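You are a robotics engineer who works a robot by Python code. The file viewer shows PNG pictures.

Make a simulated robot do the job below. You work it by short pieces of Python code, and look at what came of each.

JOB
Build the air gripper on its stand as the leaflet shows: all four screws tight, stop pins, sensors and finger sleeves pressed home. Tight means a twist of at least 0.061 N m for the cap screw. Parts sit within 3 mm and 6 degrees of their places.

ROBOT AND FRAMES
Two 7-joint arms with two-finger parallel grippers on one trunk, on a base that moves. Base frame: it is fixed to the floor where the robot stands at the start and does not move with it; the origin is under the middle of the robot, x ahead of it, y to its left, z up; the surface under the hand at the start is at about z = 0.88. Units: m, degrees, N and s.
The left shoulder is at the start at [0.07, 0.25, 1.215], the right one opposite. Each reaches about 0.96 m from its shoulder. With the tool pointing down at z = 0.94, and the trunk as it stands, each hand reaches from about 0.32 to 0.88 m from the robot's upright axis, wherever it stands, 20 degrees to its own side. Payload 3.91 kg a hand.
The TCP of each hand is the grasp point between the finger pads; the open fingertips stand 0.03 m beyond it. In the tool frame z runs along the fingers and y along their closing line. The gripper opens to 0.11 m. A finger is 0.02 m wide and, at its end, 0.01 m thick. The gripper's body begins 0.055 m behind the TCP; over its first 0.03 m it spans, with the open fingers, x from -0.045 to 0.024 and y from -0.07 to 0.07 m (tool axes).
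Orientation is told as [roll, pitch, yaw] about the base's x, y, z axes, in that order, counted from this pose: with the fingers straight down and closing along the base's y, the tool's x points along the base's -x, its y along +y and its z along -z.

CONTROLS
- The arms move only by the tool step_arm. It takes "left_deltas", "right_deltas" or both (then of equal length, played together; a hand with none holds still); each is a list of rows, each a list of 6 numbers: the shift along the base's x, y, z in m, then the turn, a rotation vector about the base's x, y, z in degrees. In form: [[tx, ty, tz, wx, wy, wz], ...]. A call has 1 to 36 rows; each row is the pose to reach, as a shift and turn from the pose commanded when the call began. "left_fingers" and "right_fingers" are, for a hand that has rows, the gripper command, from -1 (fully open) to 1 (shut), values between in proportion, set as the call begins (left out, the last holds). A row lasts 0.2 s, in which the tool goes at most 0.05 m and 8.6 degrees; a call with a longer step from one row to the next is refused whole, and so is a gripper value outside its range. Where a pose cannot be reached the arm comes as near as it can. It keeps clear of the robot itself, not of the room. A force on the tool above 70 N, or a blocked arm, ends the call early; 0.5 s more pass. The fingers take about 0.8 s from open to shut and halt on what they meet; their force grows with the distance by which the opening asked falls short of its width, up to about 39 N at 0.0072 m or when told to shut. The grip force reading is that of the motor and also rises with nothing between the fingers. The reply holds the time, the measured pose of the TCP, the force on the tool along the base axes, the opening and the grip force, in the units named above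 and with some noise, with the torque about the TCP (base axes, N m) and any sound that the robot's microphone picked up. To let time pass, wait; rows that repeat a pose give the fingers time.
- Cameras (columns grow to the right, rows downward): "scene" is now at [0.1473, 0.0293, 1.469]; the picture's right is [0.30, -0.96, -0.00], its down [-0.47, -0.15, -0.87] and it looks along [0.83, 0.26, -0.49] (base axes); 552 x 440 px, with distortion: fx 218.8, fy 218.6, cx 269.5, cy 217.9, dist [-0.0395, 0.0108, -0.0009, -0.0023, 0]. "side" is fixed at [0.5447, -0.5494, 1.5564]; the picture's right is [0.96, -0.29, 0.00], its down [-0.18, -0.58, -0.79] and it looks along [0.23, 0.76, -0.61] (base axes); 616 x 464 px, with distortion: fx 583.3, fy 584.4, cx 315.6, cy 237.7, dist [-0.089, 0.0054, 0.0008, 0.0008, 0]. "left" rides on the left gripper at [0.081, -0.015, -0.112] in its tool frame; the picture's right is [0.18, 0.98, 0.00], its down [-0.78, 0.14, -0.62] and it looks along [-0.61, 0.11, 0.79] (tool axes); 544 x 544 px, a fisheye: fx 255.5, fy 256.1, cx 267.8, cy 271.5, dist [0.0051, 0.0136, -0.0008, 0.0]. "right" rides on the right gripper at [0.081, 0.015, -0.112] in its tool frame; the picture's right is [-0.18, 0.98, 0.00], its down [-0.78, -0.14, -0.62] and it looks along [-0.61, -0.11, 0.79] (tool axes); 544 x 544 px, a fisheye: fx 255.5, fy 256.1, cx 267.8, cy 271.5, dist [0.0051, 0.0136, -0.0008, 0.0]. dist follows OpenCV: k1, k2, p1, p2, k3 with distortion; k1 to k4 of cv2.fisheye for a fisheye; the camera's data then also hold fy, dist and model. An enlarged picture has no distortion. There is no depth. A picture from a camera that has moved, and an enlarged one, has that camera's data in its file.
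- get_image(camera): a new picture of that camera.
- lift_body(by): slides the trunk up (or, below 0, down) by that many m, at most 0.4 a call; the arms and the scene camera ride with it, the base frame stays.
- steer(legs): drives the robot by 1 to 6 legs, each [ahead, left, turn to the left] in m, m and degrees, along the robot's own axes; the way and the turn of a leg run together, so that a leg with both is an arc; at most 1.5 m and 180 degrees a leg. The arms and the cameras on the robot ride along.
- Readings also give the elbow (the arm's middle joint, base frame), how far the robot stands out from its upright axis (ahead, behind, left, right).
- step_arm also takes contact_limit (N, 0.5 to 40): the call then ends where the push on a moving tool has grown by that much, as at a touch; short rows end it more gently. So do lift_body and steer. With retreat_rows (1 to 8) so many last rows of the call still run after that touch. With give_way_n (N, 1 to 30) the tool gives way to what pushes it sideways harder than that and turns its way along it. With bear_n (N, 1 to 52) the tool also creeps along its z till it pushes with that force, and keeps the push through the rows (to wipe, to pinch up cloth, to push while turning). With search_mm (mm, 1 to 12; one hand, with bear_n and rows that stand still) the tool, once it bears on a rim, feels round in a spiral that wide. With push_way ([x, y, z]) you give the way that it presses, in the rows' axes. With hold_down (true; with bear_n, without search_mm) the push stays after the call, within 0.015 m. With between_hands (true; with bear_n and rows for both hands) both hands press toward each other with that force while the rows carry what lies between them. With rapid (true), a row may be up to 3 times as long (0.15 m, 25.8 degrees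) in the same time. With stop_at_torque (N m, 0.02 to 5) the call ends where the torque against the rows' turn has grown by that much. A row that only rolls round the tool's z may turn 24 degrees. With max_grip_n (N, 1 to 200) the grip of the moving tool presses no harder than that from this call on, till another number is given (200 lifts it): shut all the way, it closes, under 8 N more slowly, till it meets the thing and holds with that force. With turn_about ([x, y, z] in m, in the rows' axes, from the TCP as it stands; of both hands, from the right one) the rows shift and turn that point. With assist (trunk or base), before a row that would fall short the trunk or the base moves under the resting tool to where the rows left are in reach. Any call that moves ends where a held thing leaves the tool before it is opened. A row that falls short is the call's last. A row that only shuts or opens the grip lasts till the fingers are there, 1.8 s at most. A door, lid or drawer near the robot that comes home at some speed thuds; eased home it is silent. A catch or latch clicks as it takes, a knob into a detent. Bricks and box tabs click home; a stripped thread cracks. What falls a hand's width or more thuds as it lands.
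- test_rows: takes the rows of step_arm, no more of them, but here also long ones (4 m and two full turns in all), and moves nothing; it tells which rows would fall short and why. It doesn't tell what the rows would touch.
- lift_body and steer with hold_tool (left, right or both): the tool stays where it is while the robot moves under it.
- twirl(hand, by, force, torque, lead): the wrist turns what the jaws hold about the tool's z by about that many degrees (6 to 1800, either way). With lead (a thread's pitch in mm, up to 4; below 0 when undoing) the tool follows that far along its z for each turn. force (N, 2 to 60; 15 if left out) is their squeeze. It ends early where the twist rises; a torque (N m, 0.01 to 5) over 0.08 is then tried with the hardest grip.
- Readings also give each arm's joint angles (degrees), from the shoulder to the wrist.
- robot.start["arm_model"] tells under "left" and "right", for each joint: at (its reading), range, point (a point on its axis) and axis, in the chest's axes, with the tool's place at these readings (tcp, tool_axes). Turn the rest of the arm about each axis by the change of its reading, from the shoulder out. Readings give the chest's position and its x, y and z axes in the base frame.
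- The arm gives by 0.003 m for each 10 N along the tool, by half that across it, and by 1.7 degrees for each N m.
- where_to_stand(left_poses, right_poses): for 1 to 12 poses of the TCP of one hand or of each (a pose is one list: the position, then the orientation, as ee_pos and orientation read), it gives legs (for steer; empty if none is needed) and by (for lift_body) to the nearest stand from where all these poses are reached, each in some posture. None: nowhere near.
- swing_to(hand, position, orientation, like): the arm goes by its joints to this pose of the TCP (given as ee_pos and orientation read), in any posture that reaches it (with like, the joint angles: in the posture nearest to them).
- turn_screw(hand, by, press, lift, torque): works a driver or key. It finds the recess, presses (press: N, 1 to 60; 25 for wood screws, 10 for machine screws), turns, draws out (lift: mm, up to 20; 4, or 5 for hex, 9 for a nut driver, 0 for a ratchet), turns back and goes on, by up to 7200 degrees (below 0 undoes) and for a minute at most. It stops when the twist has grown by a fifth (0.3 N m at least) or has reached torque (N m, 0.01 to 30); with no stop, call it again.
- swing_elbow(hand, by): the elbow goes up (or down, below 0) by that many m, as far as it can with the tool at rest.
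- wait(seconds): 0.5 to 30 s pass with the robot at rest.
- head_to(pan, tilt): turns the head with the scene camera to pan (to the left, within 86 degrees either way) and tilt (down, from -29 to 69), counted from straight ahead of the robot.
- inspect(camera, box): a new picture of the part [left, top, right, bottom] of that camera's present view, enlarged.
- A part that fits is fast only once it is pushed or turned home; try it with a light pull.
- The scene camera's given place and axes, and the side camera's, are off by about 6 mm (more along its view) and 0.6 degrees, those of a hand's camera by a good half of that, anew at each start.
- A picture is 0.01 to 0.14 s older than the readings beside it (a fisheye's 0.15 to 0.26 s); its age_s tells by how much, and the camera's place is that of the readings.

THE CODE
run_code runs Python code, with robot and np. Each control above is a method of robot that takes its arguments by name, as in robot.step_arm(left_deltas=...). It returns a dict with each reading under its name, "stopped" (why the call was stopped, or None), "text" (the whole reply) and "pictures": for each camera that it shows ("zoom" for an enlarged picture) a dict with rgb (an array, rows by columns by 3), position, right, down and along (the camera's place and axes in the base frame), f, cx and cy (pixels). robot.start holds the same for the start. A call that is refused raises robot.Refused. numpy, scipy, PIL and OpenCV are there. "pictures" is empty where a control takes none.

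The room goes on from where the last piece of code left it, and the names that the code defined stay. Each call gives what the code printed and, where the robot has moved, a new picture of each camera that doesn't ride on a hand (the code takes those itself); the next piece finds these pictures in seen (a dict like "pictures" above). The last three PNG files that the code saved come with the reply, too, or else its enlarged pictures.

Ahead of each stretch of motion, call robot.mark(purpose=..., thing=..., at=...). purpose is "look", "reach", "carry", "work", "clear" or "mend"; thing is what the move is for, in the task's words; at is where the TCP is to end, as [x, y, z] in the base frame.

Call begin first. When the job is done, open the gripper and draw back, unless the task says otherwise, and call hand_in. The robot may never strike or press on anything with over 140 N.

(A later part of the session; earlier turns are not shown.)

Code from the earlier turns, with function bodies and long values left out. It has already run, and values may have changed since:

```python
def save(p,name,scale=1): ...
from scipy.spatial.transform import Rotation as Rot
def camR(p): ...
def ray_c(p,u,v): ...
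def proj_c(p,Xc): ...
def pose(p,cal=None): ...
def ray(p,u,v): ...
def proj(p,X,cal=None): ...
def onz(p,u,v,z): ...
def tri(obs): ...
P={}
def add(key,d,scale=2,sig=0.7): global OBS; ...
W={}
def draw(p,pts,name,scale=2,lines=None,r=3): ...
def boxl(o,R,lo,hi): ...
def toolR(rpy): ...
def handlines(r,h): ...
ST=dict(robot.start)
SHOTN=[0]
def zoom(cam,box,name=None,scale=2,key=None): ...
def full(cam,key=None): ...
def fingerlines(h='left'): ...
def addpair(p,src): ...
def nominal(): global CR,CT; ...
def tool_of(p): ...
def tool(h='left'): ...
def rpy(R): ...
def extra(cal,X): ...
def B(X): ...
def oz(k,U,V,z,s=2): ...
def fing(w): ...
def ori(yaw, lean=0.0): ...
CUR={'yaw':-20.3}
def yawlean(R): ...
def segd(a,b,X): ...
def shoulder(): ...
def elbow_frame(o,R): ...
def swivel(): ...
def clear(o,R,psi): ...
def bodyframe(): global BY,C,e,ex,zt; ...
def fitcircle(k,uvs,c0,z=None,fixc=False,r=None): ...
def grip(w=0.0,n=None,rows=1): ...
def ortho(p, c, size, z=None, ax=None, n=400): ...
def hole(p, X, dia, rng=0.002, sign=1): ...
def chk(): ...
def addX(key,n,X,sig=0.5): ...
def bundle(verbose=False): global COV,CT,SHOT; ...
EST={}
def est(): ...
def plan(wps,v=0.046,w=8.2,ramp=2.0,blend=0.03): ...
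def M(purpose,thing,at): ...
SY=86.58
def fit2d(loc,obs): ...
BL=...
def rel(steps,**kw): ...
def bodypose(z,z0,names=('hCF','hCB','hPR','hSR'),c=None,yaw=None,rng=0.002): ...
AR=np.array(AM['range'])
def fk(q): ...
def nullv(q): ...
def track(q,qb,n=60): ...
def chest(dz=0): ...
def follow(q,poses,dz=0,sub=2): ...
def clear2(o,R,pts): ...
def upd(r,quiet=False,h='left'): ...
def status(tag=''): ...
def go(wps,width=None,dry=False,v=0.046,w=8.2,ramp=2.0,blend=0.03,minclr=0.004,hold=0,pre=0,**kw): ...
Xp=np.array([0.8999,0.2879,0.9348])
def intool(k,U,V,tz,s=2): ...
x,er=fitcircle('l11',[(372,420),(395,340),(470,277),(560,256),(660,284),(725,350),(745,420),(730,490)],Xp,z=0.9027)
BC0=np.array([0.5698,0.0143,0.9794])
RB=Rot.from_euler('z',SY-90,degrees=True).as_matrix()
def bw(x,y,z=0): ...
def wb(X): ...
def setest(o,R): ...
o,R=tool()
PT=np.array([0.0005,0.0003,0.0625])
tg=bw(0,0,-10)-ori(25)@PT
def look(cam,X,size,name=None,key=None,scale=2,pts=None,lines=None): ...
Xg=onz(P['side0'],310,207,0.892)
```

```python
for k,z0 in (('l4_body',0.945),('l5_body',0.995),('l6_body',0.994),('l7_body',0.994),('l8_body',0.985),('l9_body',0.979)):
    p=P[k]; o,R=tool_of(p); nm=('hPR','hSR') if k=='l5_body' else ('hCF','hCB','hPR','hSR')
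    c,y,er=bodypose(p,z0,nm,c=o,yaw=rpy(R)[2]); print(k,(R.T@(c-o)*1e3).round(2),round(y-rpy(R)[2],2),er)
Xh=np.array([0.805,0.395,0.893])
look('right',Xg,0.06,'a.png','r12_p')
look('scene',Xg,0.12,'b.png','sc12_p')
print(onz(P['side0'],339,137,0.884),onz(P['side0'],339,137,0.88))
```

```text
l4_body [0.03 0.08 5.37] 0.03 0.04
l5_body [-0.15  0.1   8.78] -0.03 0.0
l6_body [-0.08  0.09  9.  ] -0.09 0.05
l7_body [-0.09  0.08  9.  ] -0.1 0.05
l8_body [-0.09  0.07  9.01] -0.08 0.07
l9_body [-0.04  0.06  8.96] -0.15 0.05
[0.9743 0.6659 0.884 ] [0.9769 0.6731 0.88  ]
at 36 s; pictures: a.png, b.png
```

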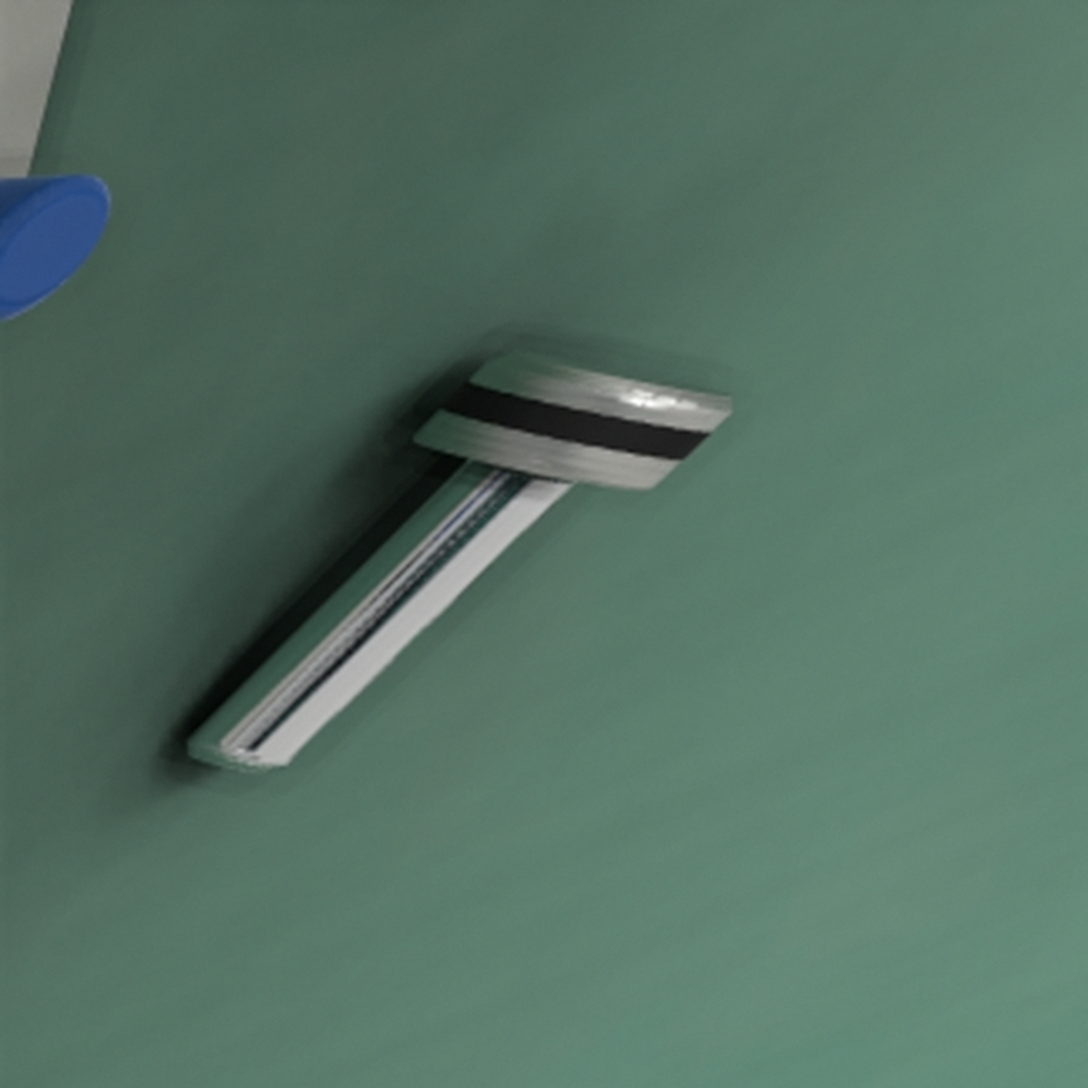

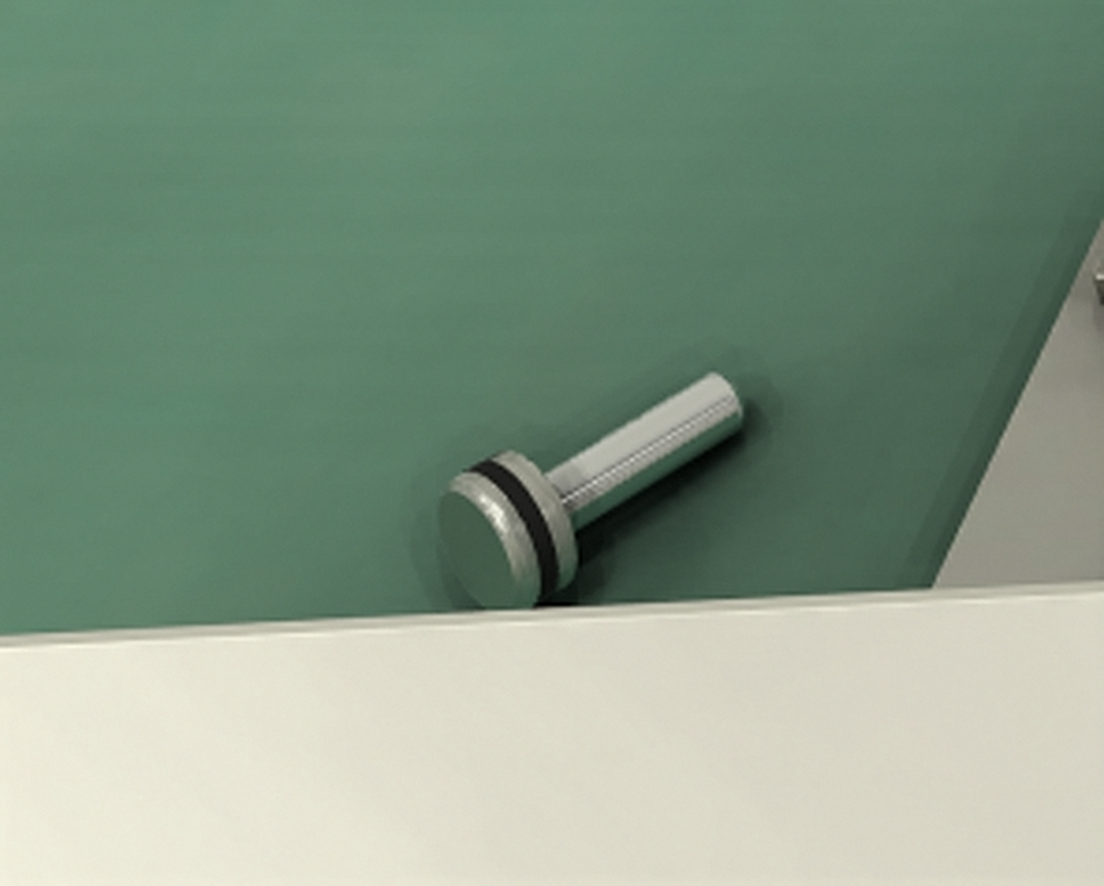

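```python
def T3(*obs,s=2): return tri([(P[k],(U+.5)/s-.5,(V+.5)/s-.5) for k,U,V in obs])
tip,e1=T3(('s12_p',822,650),('r12_p',240,757),('sc12_p',728,392)); bot,e2=T3(('r12_p',625,380),('sc12_p',474,545)); print(tip,e1,bot,e2,np.linalg.norm(tip-bot))
u=(tip-bot)/np.linalg.norm(tip-bot); print(u,np.degrees(np.arctan2(u[1],u[0])),np.degrees(np.arcsin(u[2])))
def cyl(a,ax,r,n=24):
    ax=np.array(ax,float); b=np.cross(ax,[0.3,0.5,0.8]); b/=np.linalg.norm(b); c=np.cross(ax,b); t=np.linspace(0,2*np.pi,n+1)
    return np.array(a)+r*(np.cos(t)[:,None]*b+np.sin(t)[:,None]*c)
def pistonlines(bot,u): return [cyl(bot+u*h,u,r) for h,r in ((0,.010),(.001,.011),(.008,.011),(.008,.005),(.0375,.005),(.039,.0035))]
draw(P['s12_p'],None,'a.png',1,pistonlines(bot,u))
yw=np.degrees(np.arctan2(u[1],u[0]))+180
for ln in (25,30,35):
    Rr=ori(yw,ln); tp=tip-u*0.012; o_=tp-0.027*Rr[:,2]
    print(yw,ln); go([([0.80,0.33,1.03],(yw+25)/2,ln/2),(o_-0.05*Rr[:,2],yw,ln),(o_,yw,ln)],dry=True)
```

```text
[0.8285 0.3662 0.8853] [np.float64(1.08), np.float64(0.92), np.float64(0.2)] [0.8    0.3913 0.8909] [np.float64(0.58), np.float64(0.58)] 0.03834286876008181
[ 0.7429 -0.6531 -0.1469] -41.31732577921991 -8.445964134696712
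138.6826742207801 25
rows 17 min clr arm/hand/wall [ 0.076  0.09  -0.011] reach 0.724 joint margin [71. 70. 20. 44. 68. 38. 72.]
every row is in reach
138.6826742207801 30
rows 18 min clr arm/hand/wall [ 0.07  0.09 -0.02] reach 0.737 joint margin [70. 66. 19. 38. 65. 33. 72.]
every row is in reach
138.6826742207801 35
rows 18 min clr arm/hand/wall [ 0.059  0.09  -0.028] reach 0.751 joint margin [70. 62. 19. 30. 64. 28. 72.]
every row is in reach
at 36 s; pictures: scene, side, a.png
```

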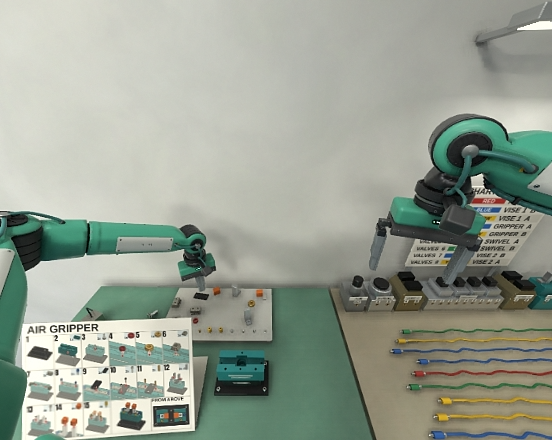

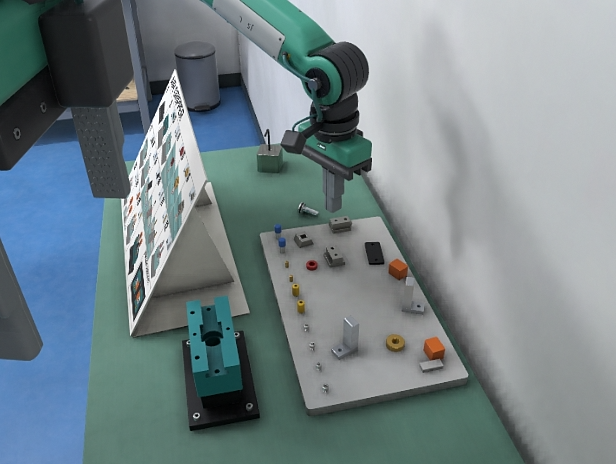

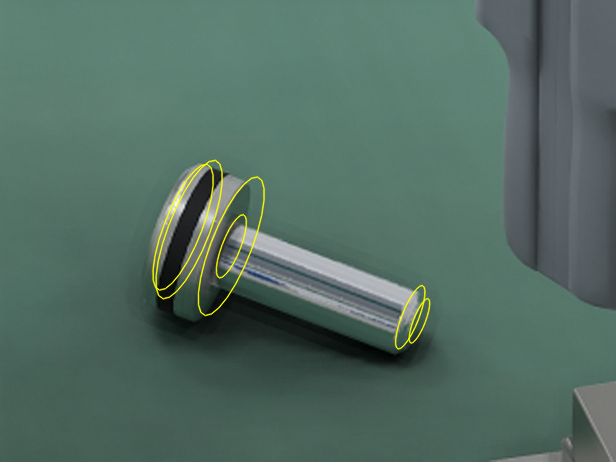

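```python
uh=np.array([u[0],u[1],0]); uh/=np.linalg.norm(uh)
Rr=ori(yw,8); tp=tip-uh*0.007; tp[2]=0.880+0.002; o_=tp-0.03*Rr[:,2]; print(o_)
# dry run of the later turn
def simulate(wps,q0,o0,y0,l0,**kw):
    old=dict(EST); oy=CUR['yaw']; CUR['yaw']=y0; setest(o0,ori(y0,l0)); rows,poses,q=plan(wps,**kw); EST.clear(); EST.update(old); CUR['yaw']=oy
    f=follow(q0,poses); cl=np.array([clear2(p,R,ff[1]) for (p,R),ff in zip(poses,f)]); Q=np.array([ff[0] for ff in f])
    print(len(rows),'clr',cl[:,:3].min(0).round(3),'reach',cl[:,3].max().round(3),'margin',np.minimum(Q-AR[:,0],AR[:,1]-Q).min(0).round(0),'end',Q[-1].round(0),'elbow',f[-1][1][3].round(3),'wrist',f[-1][1][5].round(3)); return Q[-1]
o,R=tool()
q1=simulate([([0.81,0.33,1.03],95,4),(o_+[0,0,0.06],yw,8),(o_,yw,8)],ST['left_joint angles'],o,24.6,0)
for ye in (150,165,180):
    fin=bw(0,0,12)-0.025*ori(ye,-90)[:,2]
    simulate([(o_+[0,0,0.08],yw,8),([0.74,0.1,1.05],160,-5),([0.62,-0.01,1.07],ye,-45),(fin+[0,0,0.05],ye,-90),(fin,ye,-90)],q1,o_,yw,8,blend=0.05)
```

```text
[0.8264 0.3681 0.9117]
17 clr [0.074 0.092 0.023] reach 0.687 margin [71. 80. 21. 52. 76. 49. 72.] end [  80.   57. -125.   60.  -74.   58.  -21.] elbow [0.566 0.421 1.332] wrist [0.846 0.351 1.1  ]
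21 clr [0.019 0.004 0.023] reach 0.682 margin [ 69.  68.  15.   9. -78.  20.  49.] end [  56.   45. -132.  119. -242.   95.  123.] elbow [0.555 0.369 1.208] wrist [0.384 0.122 0.991]
21 clr [0.002 0.027 0.023] reach 0.682 margin [ 69.  52.   5.  10. -56.  -6.  42.] end [  63.   29. -142.  119. -220.  121.  130.] elbow [0.596 0.257 1.21 ] wrist [0.362 0.07  0.991]
21 clr [0.004 0.032 0.023] reach 0.682 margin [ 69.  39.   2.  13. -26. -21.  26.] end [  68.   16. -145.  115. -190.  136.  146.] elbow [0.605 0.163 1.22 ] wrist [0.355 0.014 0.991]
at 36 s; pictures: none, as the robot has not moved
```

```python
Rr=ori(yw,15); tp=tip-uh*0.018; tp[2]=0.880+0.0031; o_=tp-0.03*Rr[:,2]; print(o_)
q1=simulate([([0.81,0.33,1.03],95,4),(o_+[0,0,0.06],yw,15),(o_,yw,15)],ST['left_joint angles'],o,24.6,0)
for ye in (90,105,120,138):
  for pos in ([0.82,0.07,0.92],):
    fin=np.array(pos)-0.03*ori(ye,-68)[:,2]; print(ye)
    simulate([(o_+[0,0,0.07],yw,15),(fin+[0,0.05,0.06],ye,-50),(fin+[0,0,0.03],ye,-68),(fin,ye,-68)],q1,o_,yw,15,blend=0.04)
```

```text
[0.8208 0.373  0.9121]
17 clr [0.077 0.092 0.017] reach 0.697 margin [71. 77. 20. 52. 76. 48. 72.] end [  80.   54. -126.   57.  -74.   64.  -21.] elbow [0.576 0.406 1.327] wrist [0.858 0.341 1.096]
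90
16 clr [-0.031  0.143  0.017] reach 0.698 margin [79. 73. 20. 54. 83. 48. 55.] end [  50.   50.  -84.   56.  -13.   56. -117.] elbow [0.54  0.397 1.212] wrist [0.82  0.274 1.002]
105
15 clr [-0.048  0.114  0.017] reach 0.692 margin [79. 78. 20. 56. 83. 48. 58.] end [  41.   55.  -73.   70.  -12.   36. -114.] elbow [0.505 0.435 1.203] wrist [0.767 0.267 1.002]
120
14 clr [-0.049  0.074  0.017] reach 0.692 margin [79. 77. 20. 53. 81. 48. 71.] end [  24.   54.  -52.   81.  -28.   18. -101.] elbow [0.455 0.451 1.164] wrist [0.718 0.247 1.002]
138
14 clr [-0.048  0.035  0.017] reach 0.692 margin [ 79.  76.  20.  45. -44.  48.  89.] end [  18.   53.  -48.   90. -208.    7.   82.] elbow [0.433 0.453 1.146] wrist [0.669 0.207 1.002]
at 36 s; pictures: none, as the robot has not moved
```

```python
for pos in ([0.55,-0.30,0.905],[0.70,-0.25,0.905],[0.5,-0.2,0.905]):
  for ye in (90,120):
    fin=np.array(pos)-0.03*ori(ye,-68)[:,2]; print(pos,ye)
    simulate([(o_+[0,0,0.09],yw,15),([0.74,-0.02,1.05],ye,0),(fin+[0,0.0,0.12],ye,-50),(fin+[0,0,0.03],ye,-68),(fin,ye,-68)],q1,o_,yw,15,blend=0.04)
print('handover')
for pos in ([0.70,-0.15,1.05],[0.66,-0.18,1.08],[0.60,-0.2,1.08]):
  for ye in (90,105,120):
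    print(pos,ye)
    simulate([(o_+[0,0,0.09],yw,10),([0.76,0.05,1.05],ye,-10),(pos,ye,-90)],q1,o_,yw,10,blend=0.06)
```

```text
[0.55, -0.3, 0.905] 90
22 clr [-0.035  0.107  0.017] reach 0.692 margin [ 73.  49.  19.  38.   4.  44. 140.] end [  46.   26.  -92.   88. -160.    2.   30.] elbow [0.543 0.248 1.126] wrist [ 0.55  -0.096  0.987]
[0.55, -0.3, 0.905] 120
23 clr [-0.027  0.118  0.017] reach 0.692 margin [ 74.  42.  19.  31. -48.  44.  71.] end [  52.   19. -109.   95. -212.   48.  101.] elbow [0.56  0.194 1.142] wrist [ 0.448 -0.123  0.987]
[0.7, -0.25, 0.905] 90
22 clr [-0.048  0.106  0.017] reach 0.692 margin [73. 49. 19. 51. 76. 44. 88.] end [ 40.  26. -68.  70. -56.  27. -84.] elbow [0.524 0.257 1.108] wrist [ 0.7   -0.046  0.987]
[0.7, -0.25, 0.905] 120
22 clr [-0.048  0.118  0.017] reach 0.692 margin [ 74.  51.  19.  43. -43.  44.  89.] end [  42.   28.  -82.   85. -207.   20.   83.] elbow [0.53  0.267 1.116] wrist [ 0.598 -0.073  0.987]
[0.5, -0.2, 0.905] 90
22 clr [-0.018  0.071  0.017] reach 0.692 margin [ 73.  61.  19.  23. -12.  44. 134.] end [  36.   39.  -88.  103. -176.    4.   37.] elbow [0.502 0.349 1.122] wrist [0.5   0.004 0.987]
[0.5, -0.2, 0.905] 120
22 clr [-0.019  0.117  0.017] reach 0.692 margin [ 74.  53.  19.  17. -57.  44.  69.] end [  49.   30. -114.  109. -221.   55.  103.] elbow [0.552 0.274 1.145] wrist [ 0.398 -0.023  0.987]
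handover
[0.7, -0.15, 1.05] 90
21 clr [-0.049  0.076  0.025] reach 0.682 margin [74. 61. 21. 47. 77. 49. 66.] end [  34.   38.  -56.   87.  -28.   32. -106.] elbow [0.499 0.344 1.117] wrist [0.7  0.04 1.05]
[0.7, -0.15, 1.05] 105
21 clr [-0.049  0.028  0.025] reach 0.682 margin [ 74.  67.  21.  41.  44.  49. 152.] end [  50.   44.  -86.   95. -120.  -21.   -1.] elbow [0.549 0.361 1.19 ] wrist [0.651 0.034 1.05 ]
[0.7, -0.15, 1.05] 120
21 clr [-0.048  0.018  0.025] reach 0.682 margin [ 73.  55.  21.  35. -50.  49. 101.] end [  19.   32.  -44.  100. -214.    3.   70.] elbow [0.426 0.339 1.059] wrist [0.605 0.015 1.05 ]
[0.66, -0.18, 1.08] 90
21 clr [-0.048  0.053  0.025] reach 0.682 margin [74. 60. 21. 43. 77. 49. 75.] end [ 33.  37. -56.  95. -37.  24. -97.] elbow [0.496 0.341 1.112] wrist [0.66 0.01 1.08]
[0.66, -0.18, 1.08] 105
21 clr [-0.049  0.024  0.025] reach 0.682 margin [ 74.  62.  21.  36.   8.  49. 146.] end [  32.   39.  -61.  102. -156.   -4.   22.] elbow [0.493 0.353 1.116] wrist [0.611 0.004 1.08 ]
[0.66, -0.18, 1.08] 120
21 clr [-0.025  0.025  0.025] reach 0.682 margin [ 73.  58.  21.  31. -59.  49.  89.] end [  26.   35.  -57.  107. -223.   16.   83.] elbow [0.461 0.34  1.083] wrist [ 0.565 -0.015  1.08 ]
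[0.6, -0.2, 1.08] 90
21 clr [-0.046  0.03   0.025] reach 0.682 margin [74. 58. 21. 37. 77. 49. 84.] end [ 28.  35. -56. 103. -50.  18. -88.] elbow [0.473 0.338 1.091] wrist [ 0.6  -0.01  1.08]
[0.6, -0.2, 1.08] 105
21 clr [-0.023  0.026  0.025] reach 0.682 margin [ 74.  58.  21.  31. -16.  49. 131.] end [  24.   35.  -57.  109. -180.    3.   39.] elbow [0.455 0.342 1.079] wrist [ 0.551 -0.016  1.08 ]
[0.6, -0.2, 1.08] 120
21 clr [-0.     0.03   0.025] reach 0.682 margin [ 73.  58.  21.  26. -66.  49.  81.] end [  31.   35.  -71.  112. -230.   29.   91.] elbow [0.485 0.334 1.099] wrist [ 0.505 -0.035  1.08 ]
at 36 s; pictures: none, as the robot has not moved
```

```python
for le in (-83,-72):
  for ye in (0,15,30,45):
    fin=bw(0,0,12)-0.027*ori(ye,le)[:,2]; print(le,ye)
    simulate([(o_+[0,0,0.09],yw,15),([0.74,0.15,1.04],70,0),(fin+[0.03,0,0.04],ye,le*0.8),(fin+[0,0,0.03],ye,le),(fin,ye,le)],q1,o_,yw,15,blend=0.04)
```

```text
-83 0
26 clr [0.019 0.065 0.017] reach 0.692 margin [72. 53. 19. 43. 72.  4. 38.] end [  68.   30. -111.   62.  -30.  111. -134.] elbow [0.611 0.252 1.242] wrist [0.785 0.014 1.018]
-83 15
25 clr [0.011 0.062 0.017] reach 0.692 margin [72. 60. 19. 43. 72. 15. 42.] end [  66.   37. -108.   68.  -25.  100. -130.] elbow [0.599 0.305 1.242] wrist [0.778 0.07  1.018]
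-83 30
24 clr [-0.005  0.055  0.017] reach 0.692 margin [72. 68. 19. 43. 72. 27. 45.] end [  63.   45. -104.   75.  -20.   88. -127.] elbow [0.579 0.356 1.243] wrist [0.756 0.122 1.018]
-83 45
23 clr [-0.027  0.037  0.017] reach 0.692 margin [72. 76. 19. 43. 72. 40. 45.] end [  59.   53. -101.   83.  -15.   75. -127.] elbow [0.552 0.404 1.246] wrist [0.722 0.167 1.018]
-72 0
26 clr [0.039 0.062 0.017] reach 0.692 margin [72. 56. 19. 43. 72. 14. 40.] end [  72.   33. -112.   71.  -36.  101. -132.] elbow [0.616 0.274 1.269] wrist [0.776 0.014 1.058]
-72 15
24 clr [0.03  0.057 0.017] reach 0.692 margin [72. 64. 19. 43. 72. 24. 45.] end [  70.   41. -109.   76.  -32.   91. -127.] elbow [0.602 0.323 1.269] wrist [0.769 0.068 1.058]
-72 30
23 clr [0.014 0.049 0.017] reach 0.692 margin [72. 71. 19. 43. 72. 35. 49.] end [  67.   48. -106.   82.  -28.   80. -123.] elbow [0.581 0.372 1.27 ] wrist [0.749 0.118 1.058]
-72 45
22 clr [-0.009  0.03   0.017] reach 0.692 margin [72. 78. 19. 42. 72. 45. 52.] end [  64.   55. -103.   89.  -24.   67. -120.] elbow [0.554 0.417 1.272] wrist [0.716 0.16  1.058]
at 36 s; pictures: none, as the robot has not moved
```

```python
Rr=ori(yw,16); tp=tip-uh*0.0116; tp[2]=0.880+0.0031; o_=tp-0.03*Rr[:,2]; print(o_)
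M('mend','piston',o_)
go([([0.81,0.34,1.02],100,6),(o_+[0,0,0.06],yw,16),(o_+[0,0,0.028],yw,16)],width=0.028,hold=4,blend=[0.05,0.02])
look('left',(tip+bot)/2,0.075,'a.png','l13',lines=fingerlines()+pistonlines(bot,u))
look('side',(tip+bot)/2+[0,0,0.02],0.10,'b.png','s13',lines=fingerlines())
```

```text
[0.826  0.3684 0.9119]
rows 17 min clr arm/hand/wall [0.094 0.091 0.011] reach 0.691 joint margin [71. 78. 20. 51. 75. 46. 72.]
t 40.7  | pos [0.8266 0.3701 0.9398] F [-0.2, 0.1, -0.7] mean [0.15, 0.35, -0.12] T [0.04, 0.03, -0.04] w 0.0279 g 0.1
  tool [0.8286 0.3697 0.9389] tipz 0.9100 yaw 138.54 lean 15.93 side 0.15 clr [0.09  0.21  0.008] J [  81   56 -122   58  -78   69  -20]
   miss mm [ 2.64  1.28 -1.04]
at 41 s; pictures: scene, side, a.png, b.png
```

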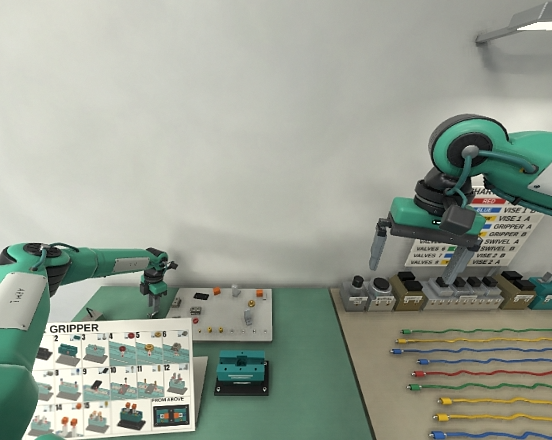

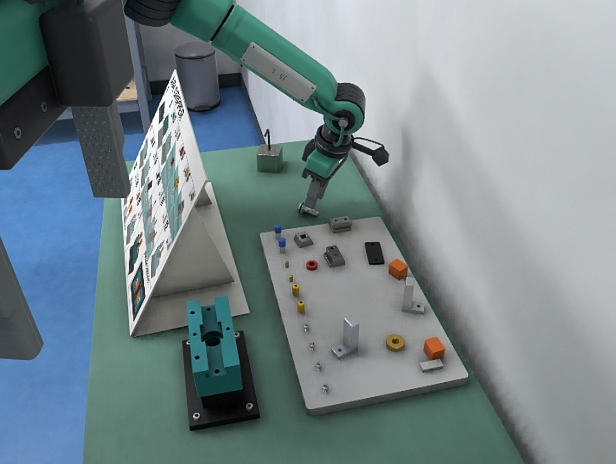

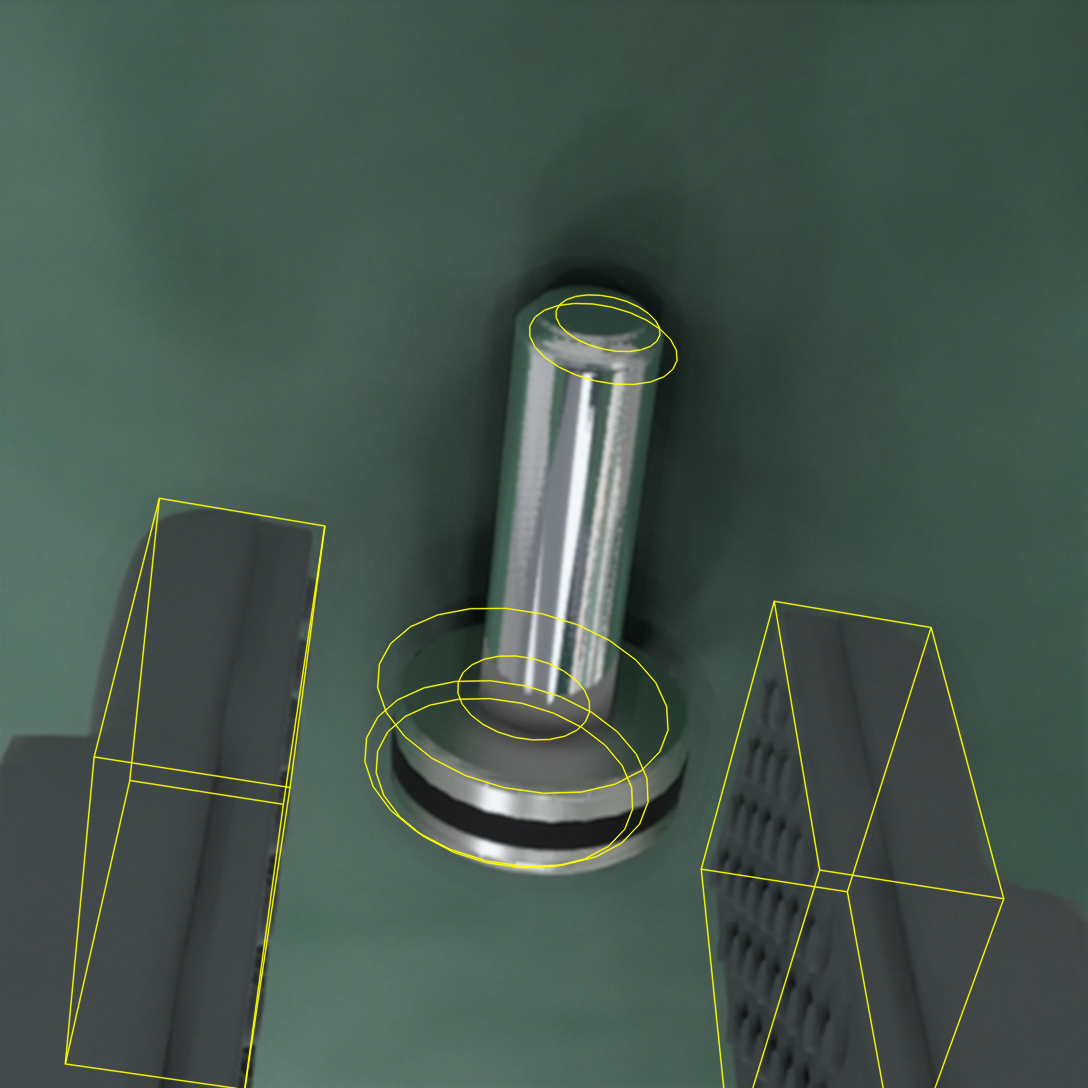

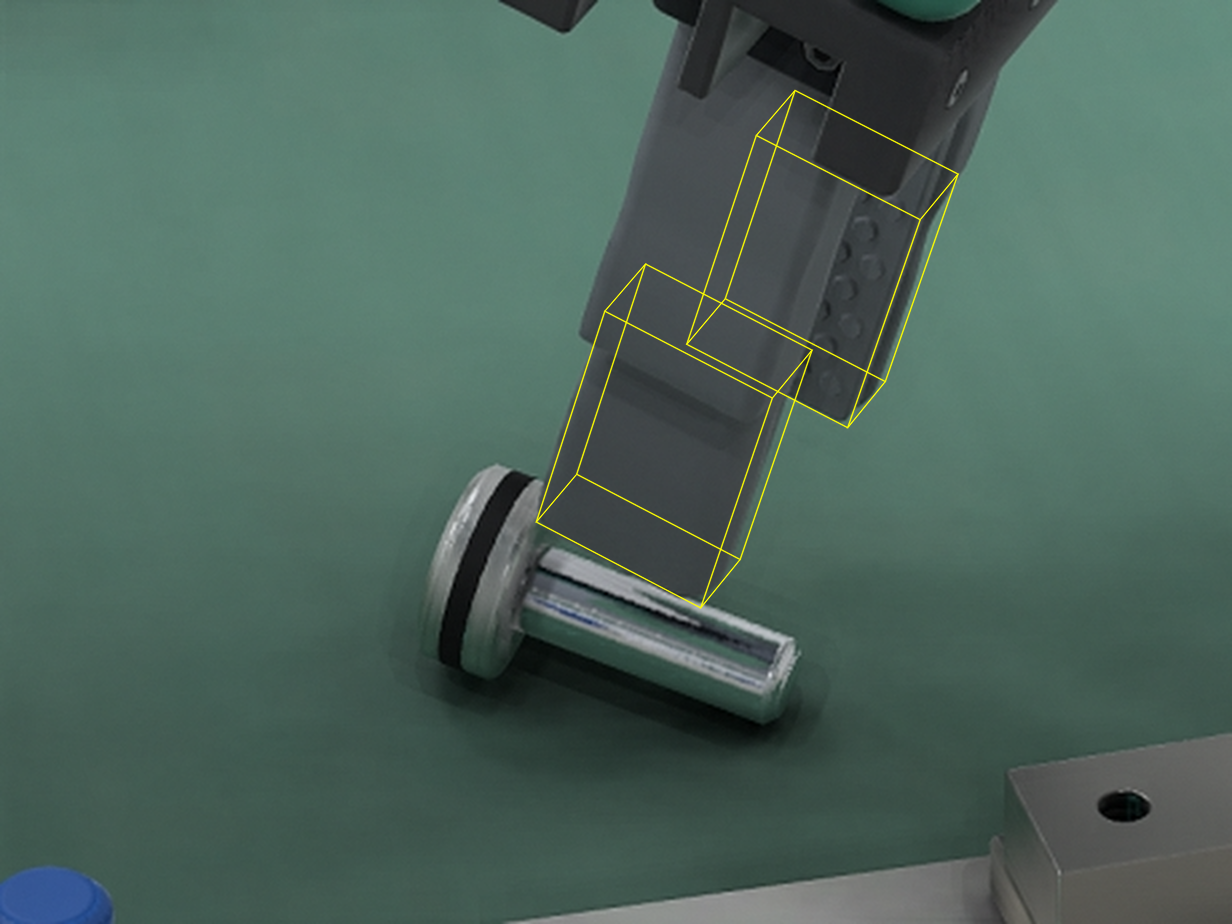

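```python
tip,e1=T3(('l13',592,313),('s13',785,687)); jn,e2=T3(('l13',546,700),('s13',530,588)); print(tip,e1,jn,e2)
tip=oz('l13',592,313,0.8848); jn=oz('l13',546,700,0.8908); u=(tip-jn)/np.linalg.norm(tip-jn); print(tip,jn,np.linalg.norm(tip-jn),np.degrees(np.arctan2(u[1],u[0])),np.degrees(np.arcsin(u[2])))
bot=tip-0.039*u; draw(P['l13'],None,'a.png',1.5,pistonlines(bot,u))
uh=np.array([u[0],u[1],0]); uh/=np.linalg.norm(uh); yw=np.degrees(np.arctan2(u[1],u[0]))+180
Rr=ori(yw,16); tp=tip-uh*0.0125; tp[2]=0.880+0.0031; o_=tp-0.03*Rr[:,2]; print(o_,yw)
go([(o_+[0,0,0.004],yw,16)],v=0.015,minclr=0)
r=rel([[0,0,-0.001*i] for i in range(1,8)],contact_limit=3)
look('left',(tip+bot)/2,0.065,'b.png','l14',lines=fingerlines())
```

```text
[0.8284 0.3675 0.8827] [np.float64(0.16), np.float64(0.16)] [0.8045 0.385  0.8892] [np.float64(0.08), np.float64(0.08)]
[0.8299 0.3665 0.8848] [0.8058 0.3842 0.8908] 0.030510679656852925 -36.23759795102797 -11.341271494193794
[0.8265 0.369  0.9119] 143.76240204897204
rows 4 min clr arm/hand/wall [0.077 0.211 0.005] reach 0.703 joint margin [ 90.  77.  25.  53.  86.  46. 152.]
t 42.0  | pos [0.8254 0.3693 0.9164] F [-0.1, -0.1, 0.3] mean None T [0.03, 0.04, 0.01] w 0.0279 g 0.1
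  tool [0.8271 0.3689 0.9159] tipz 0.8870 yaw 144.02 lean 16.06 side -0.07 clr [0.077 0.217 0.004] J [  77   54 -121   55  -76   68  -17]
t 44.1 STOP stopped in row 7 (left hand): the force on the tool changed by as much as was asked; the commanded pose now li | pos [0.8245 0.3692 0.9109] F [0.0, -0.5, 2.4] mean None T [-0.02, 0.02, 0.01] w 0.0282 g 0.9
  tool [0.8264 0.3688 0.911 ] tipz 0.8821 yaw 143.98 lean 16.14 side 0.02 clr [0.074 0.218 0.005] J [  77   53 -121   54  -75   67  -17]
at 44 s; pictures: scene, side, a.png, b.png
```

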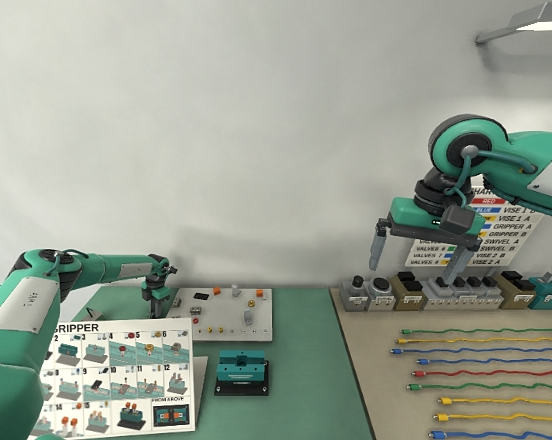

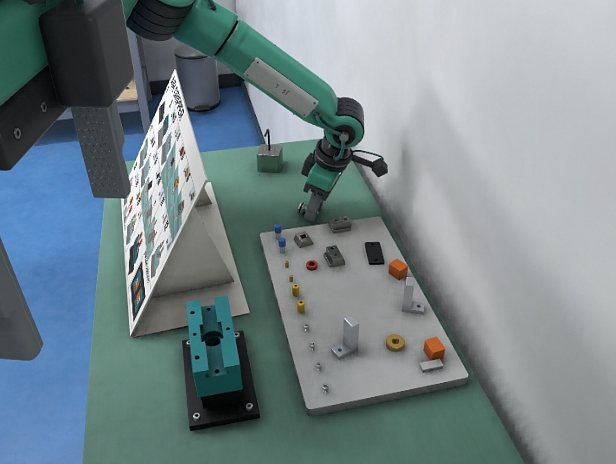

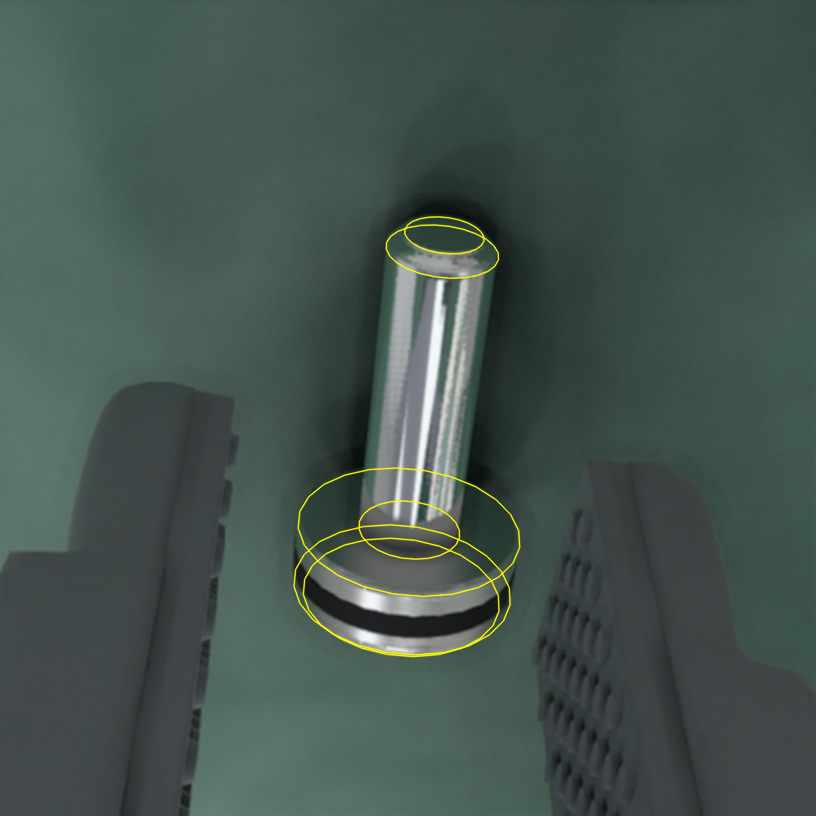

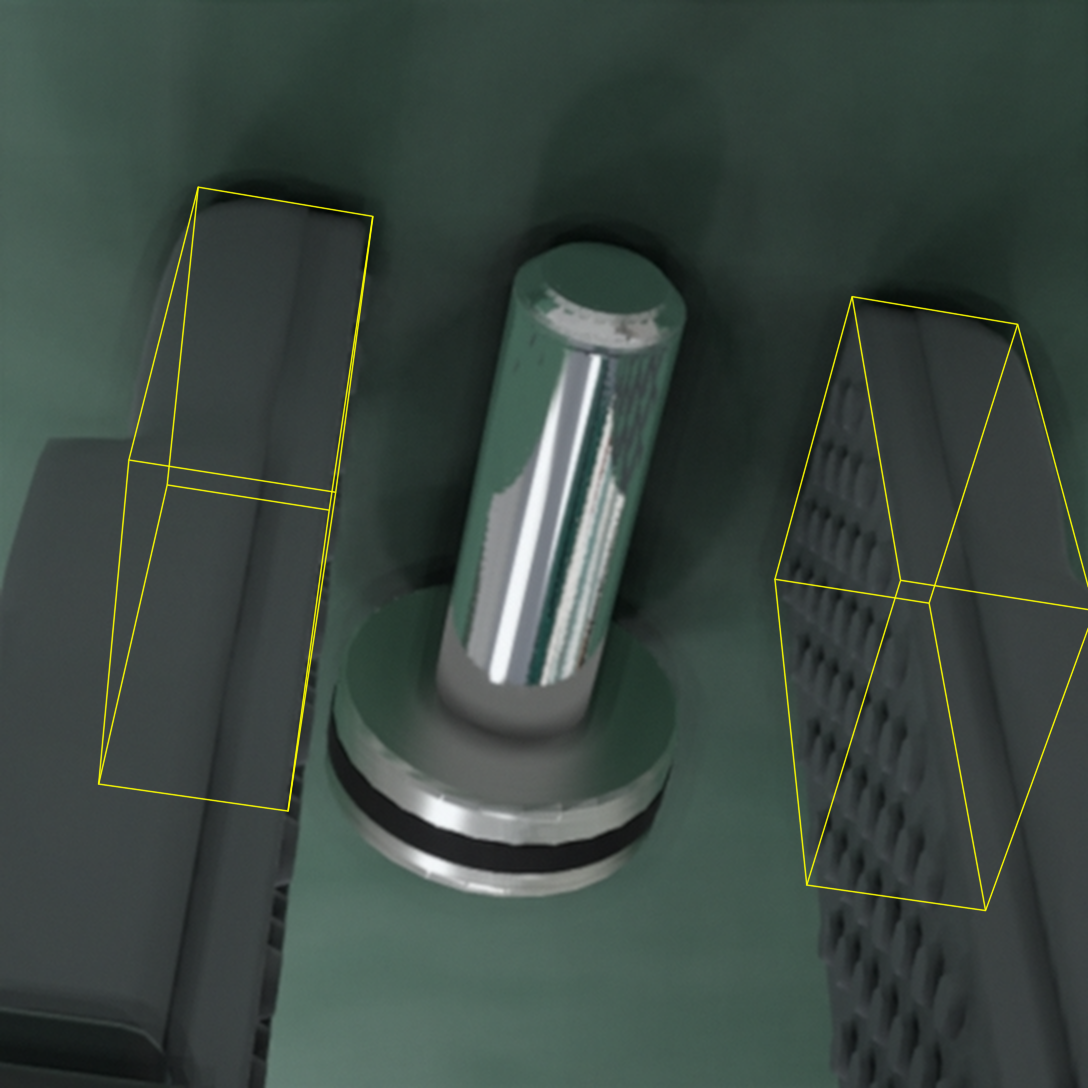

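```python
r=rel([[0,0,0.0008]],left_fingers=1.0,max_grip_n=14)
r=rel([[0,0,0]]*3)
o,R=tool(); Xf=o+R@[0,0,0.025]
za=look('left',Xf,0.065,'a.png','l15')
r=rel([[0,0,z] for z in (0.0005,0.0015,0.003,0.005,0.007,0.008,0.008,0.008)])
o,R=tool(); Xf=o+R@[0,0,0.025]
zb=look('left',Xf,0.065,'b.png','l16')
```

```text
t 45.6  | pos [0.8249 0.3693 0.912 ] F [-0.4, 0.8, 1.9] mean None T [0.03, 0.02, 0.02] w 0.0084 g 18.2
  tool [0.8258 0.3693 0.9122] tipz 0.8834 yaw 144.03 lean 16.25 side -0.14 clr [0.074 0.217 0.005] J [  77   53 -121   54  -76   67  -17]
t 46.3  | pos [0.8249 0.3693 0.912 ] F [1.3, -0.1, 0.5] mean [0.03, 0.15, 1.89] T [0.03, 0.04, 0.01] w 0.0084 g 18.2
  tool [0.8257 0.3694 0.9123] tipz 0.8835 yaw 144.03 lean 16.27 side -0.13 clr [0.074 0.217 0.005] J [  77   53 -121   54  -76   67  -17]
t 48.0  | pos [0.8242 0.3693 0.9204] F [0.0, 0.1, -0.5] mean [0.13, 0.33, -0.74] T [0.01, -0.01, 0.01] w 0.0084 g 17.2
  tool [0.8258 0.3682 0.9213] tipz 0.8925 yaw 144.13 lean 16.12 side -0.09 clr [0.079 0.215 0.005] J [  78   54 -121   55  -76   68  -16]
at 48 s; pictures: scene, side, a.png, b.png
```

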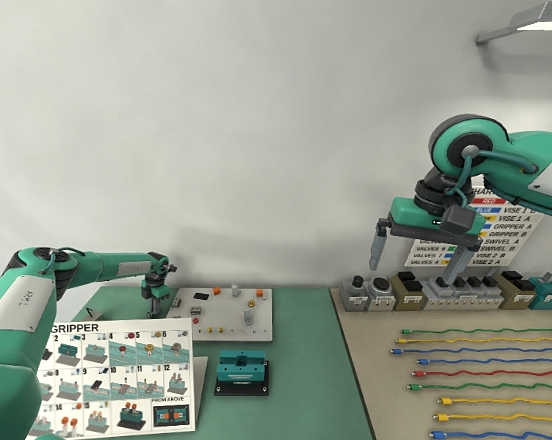

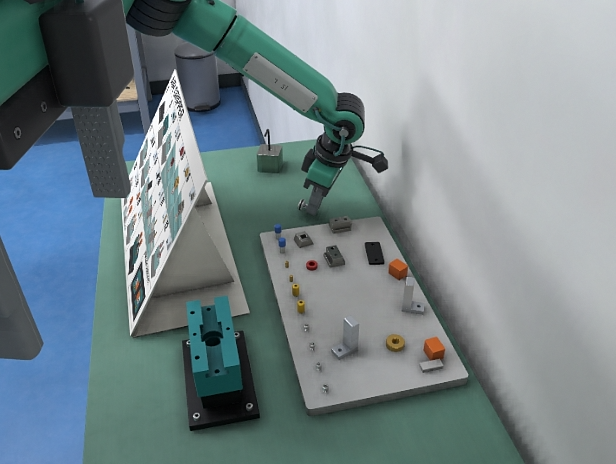

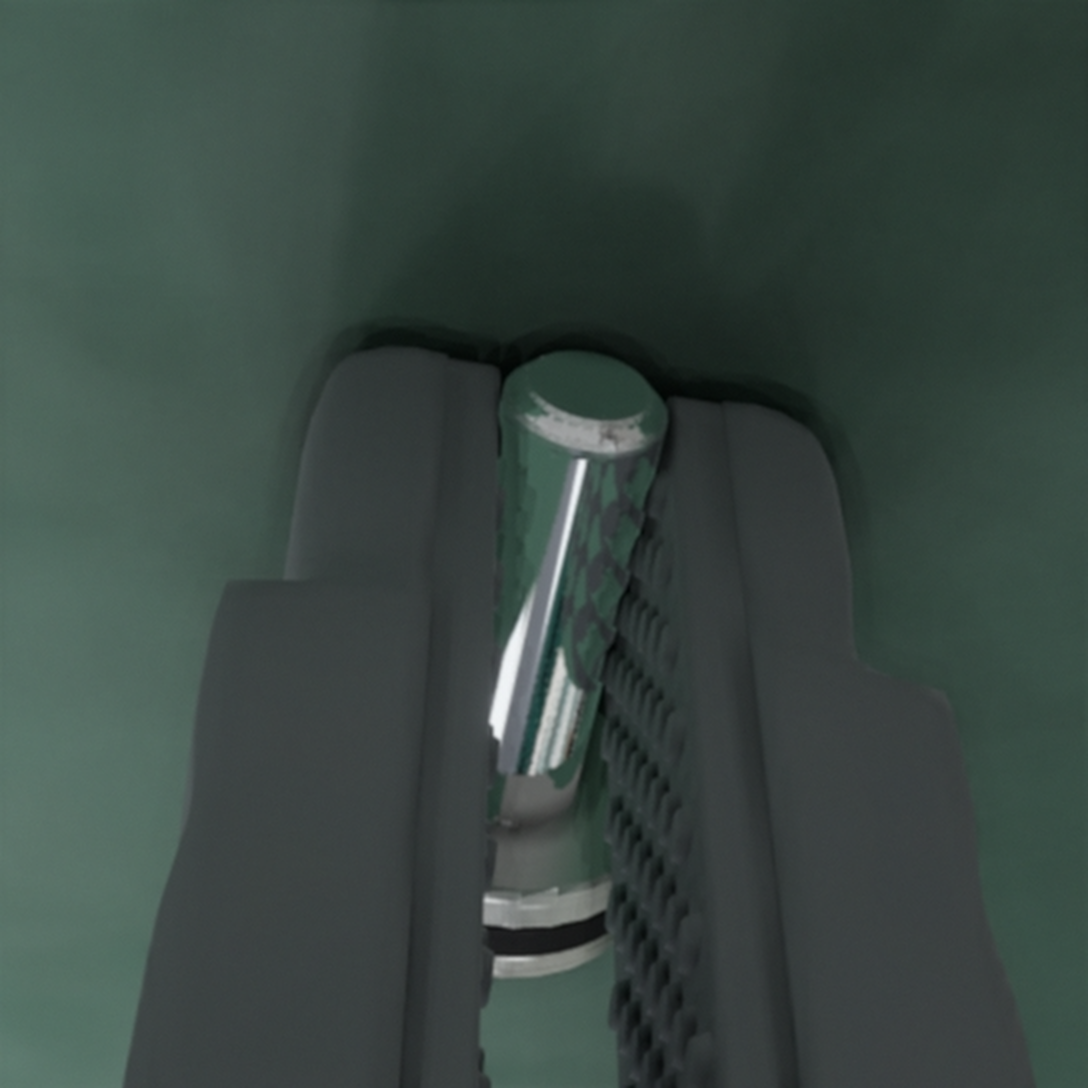

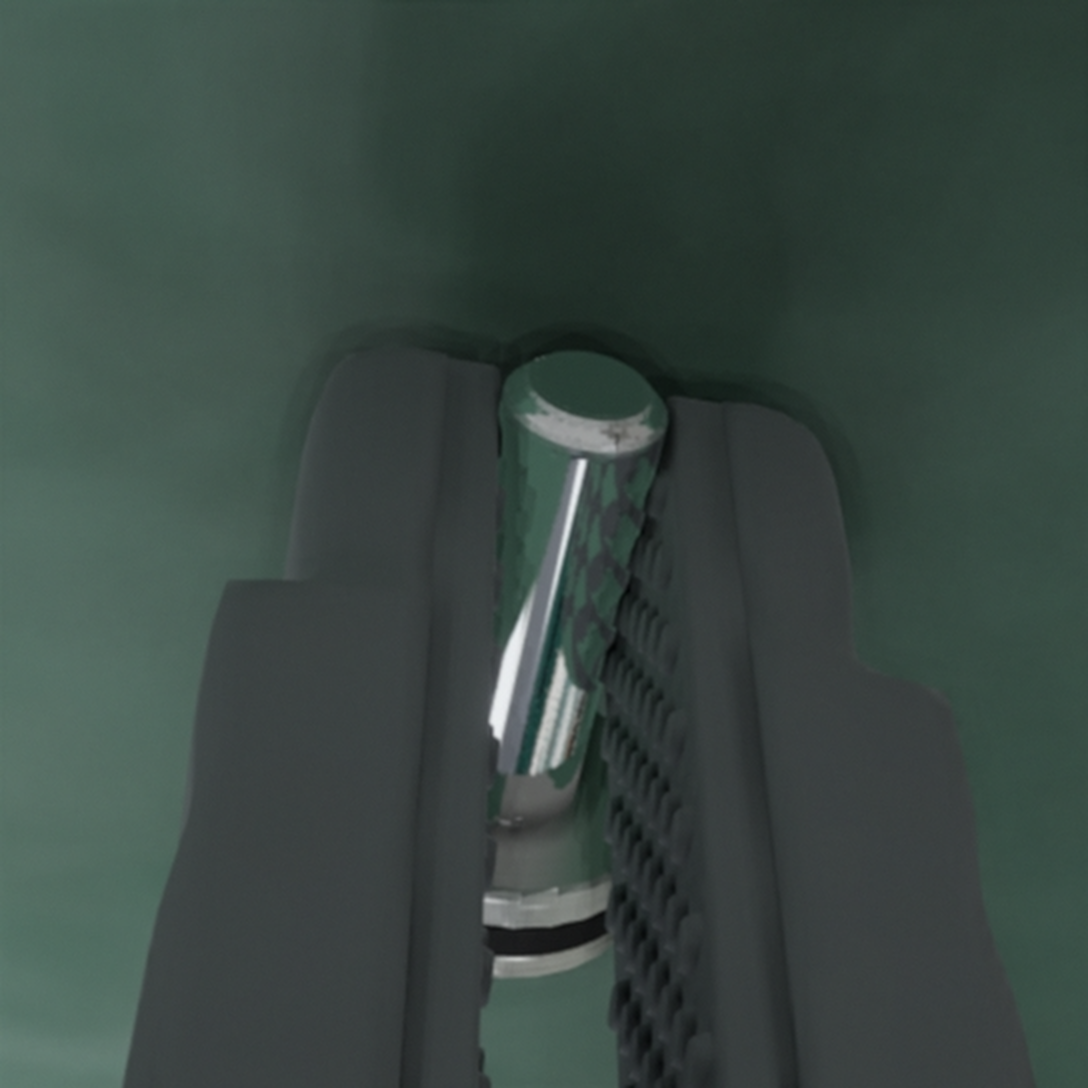

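```python
def tl(X,size,name=None,key=None,**kw):
    o,R=tool(); return look('left',o+R@np.array(X),size,name,key,**kw)
o,R=tool()
# piston in the tool frame
pt=R.T@(oz('l16',592,387,0.8848+0.0085)-o); print('rod tip in tool',pt)
ye,le=5,-82
fin=bw(0,0,12)-0.027*ori(ye,le)[:,2]
M('mend','piston',fin)
go([(o+[-0.005,0,0.075],140,14),([0.77,0.17,1.015],80,0)],v=0.025,w=6.5,ramp=3,blend=0.05,minclr=0)
tl([0,0,0.025],0.065,'a.png','l17')
```

```text
rod tip in tool [0.0114 0.0001 0.0258]
rows 15 min clr arm/hand/wall [0.081 0.108 0.006] reach 0.699 joint margin [ 78.  77.  25.  51.  73.  44. 127.]
t 50.2 STOP stopped in row 9 (left hand): the held thing left the tool; the commanded pose is now the measured one | pos [0.801  0.3015 1.0021] F [-0.3, 0.7, -0.5] mean None T [0.01, -0.04, 0.0] w 0.0 g 21.2
  tool [0.8025 0.301  1.0006] tipz 0.9709 yaw 118.84 lean 9.09 side -0.37 clr [0.11  0.149 0.068] J [  90   63 -121   81  -89   68  -22]
at 50 s; pictures: scene, side, a.png
```

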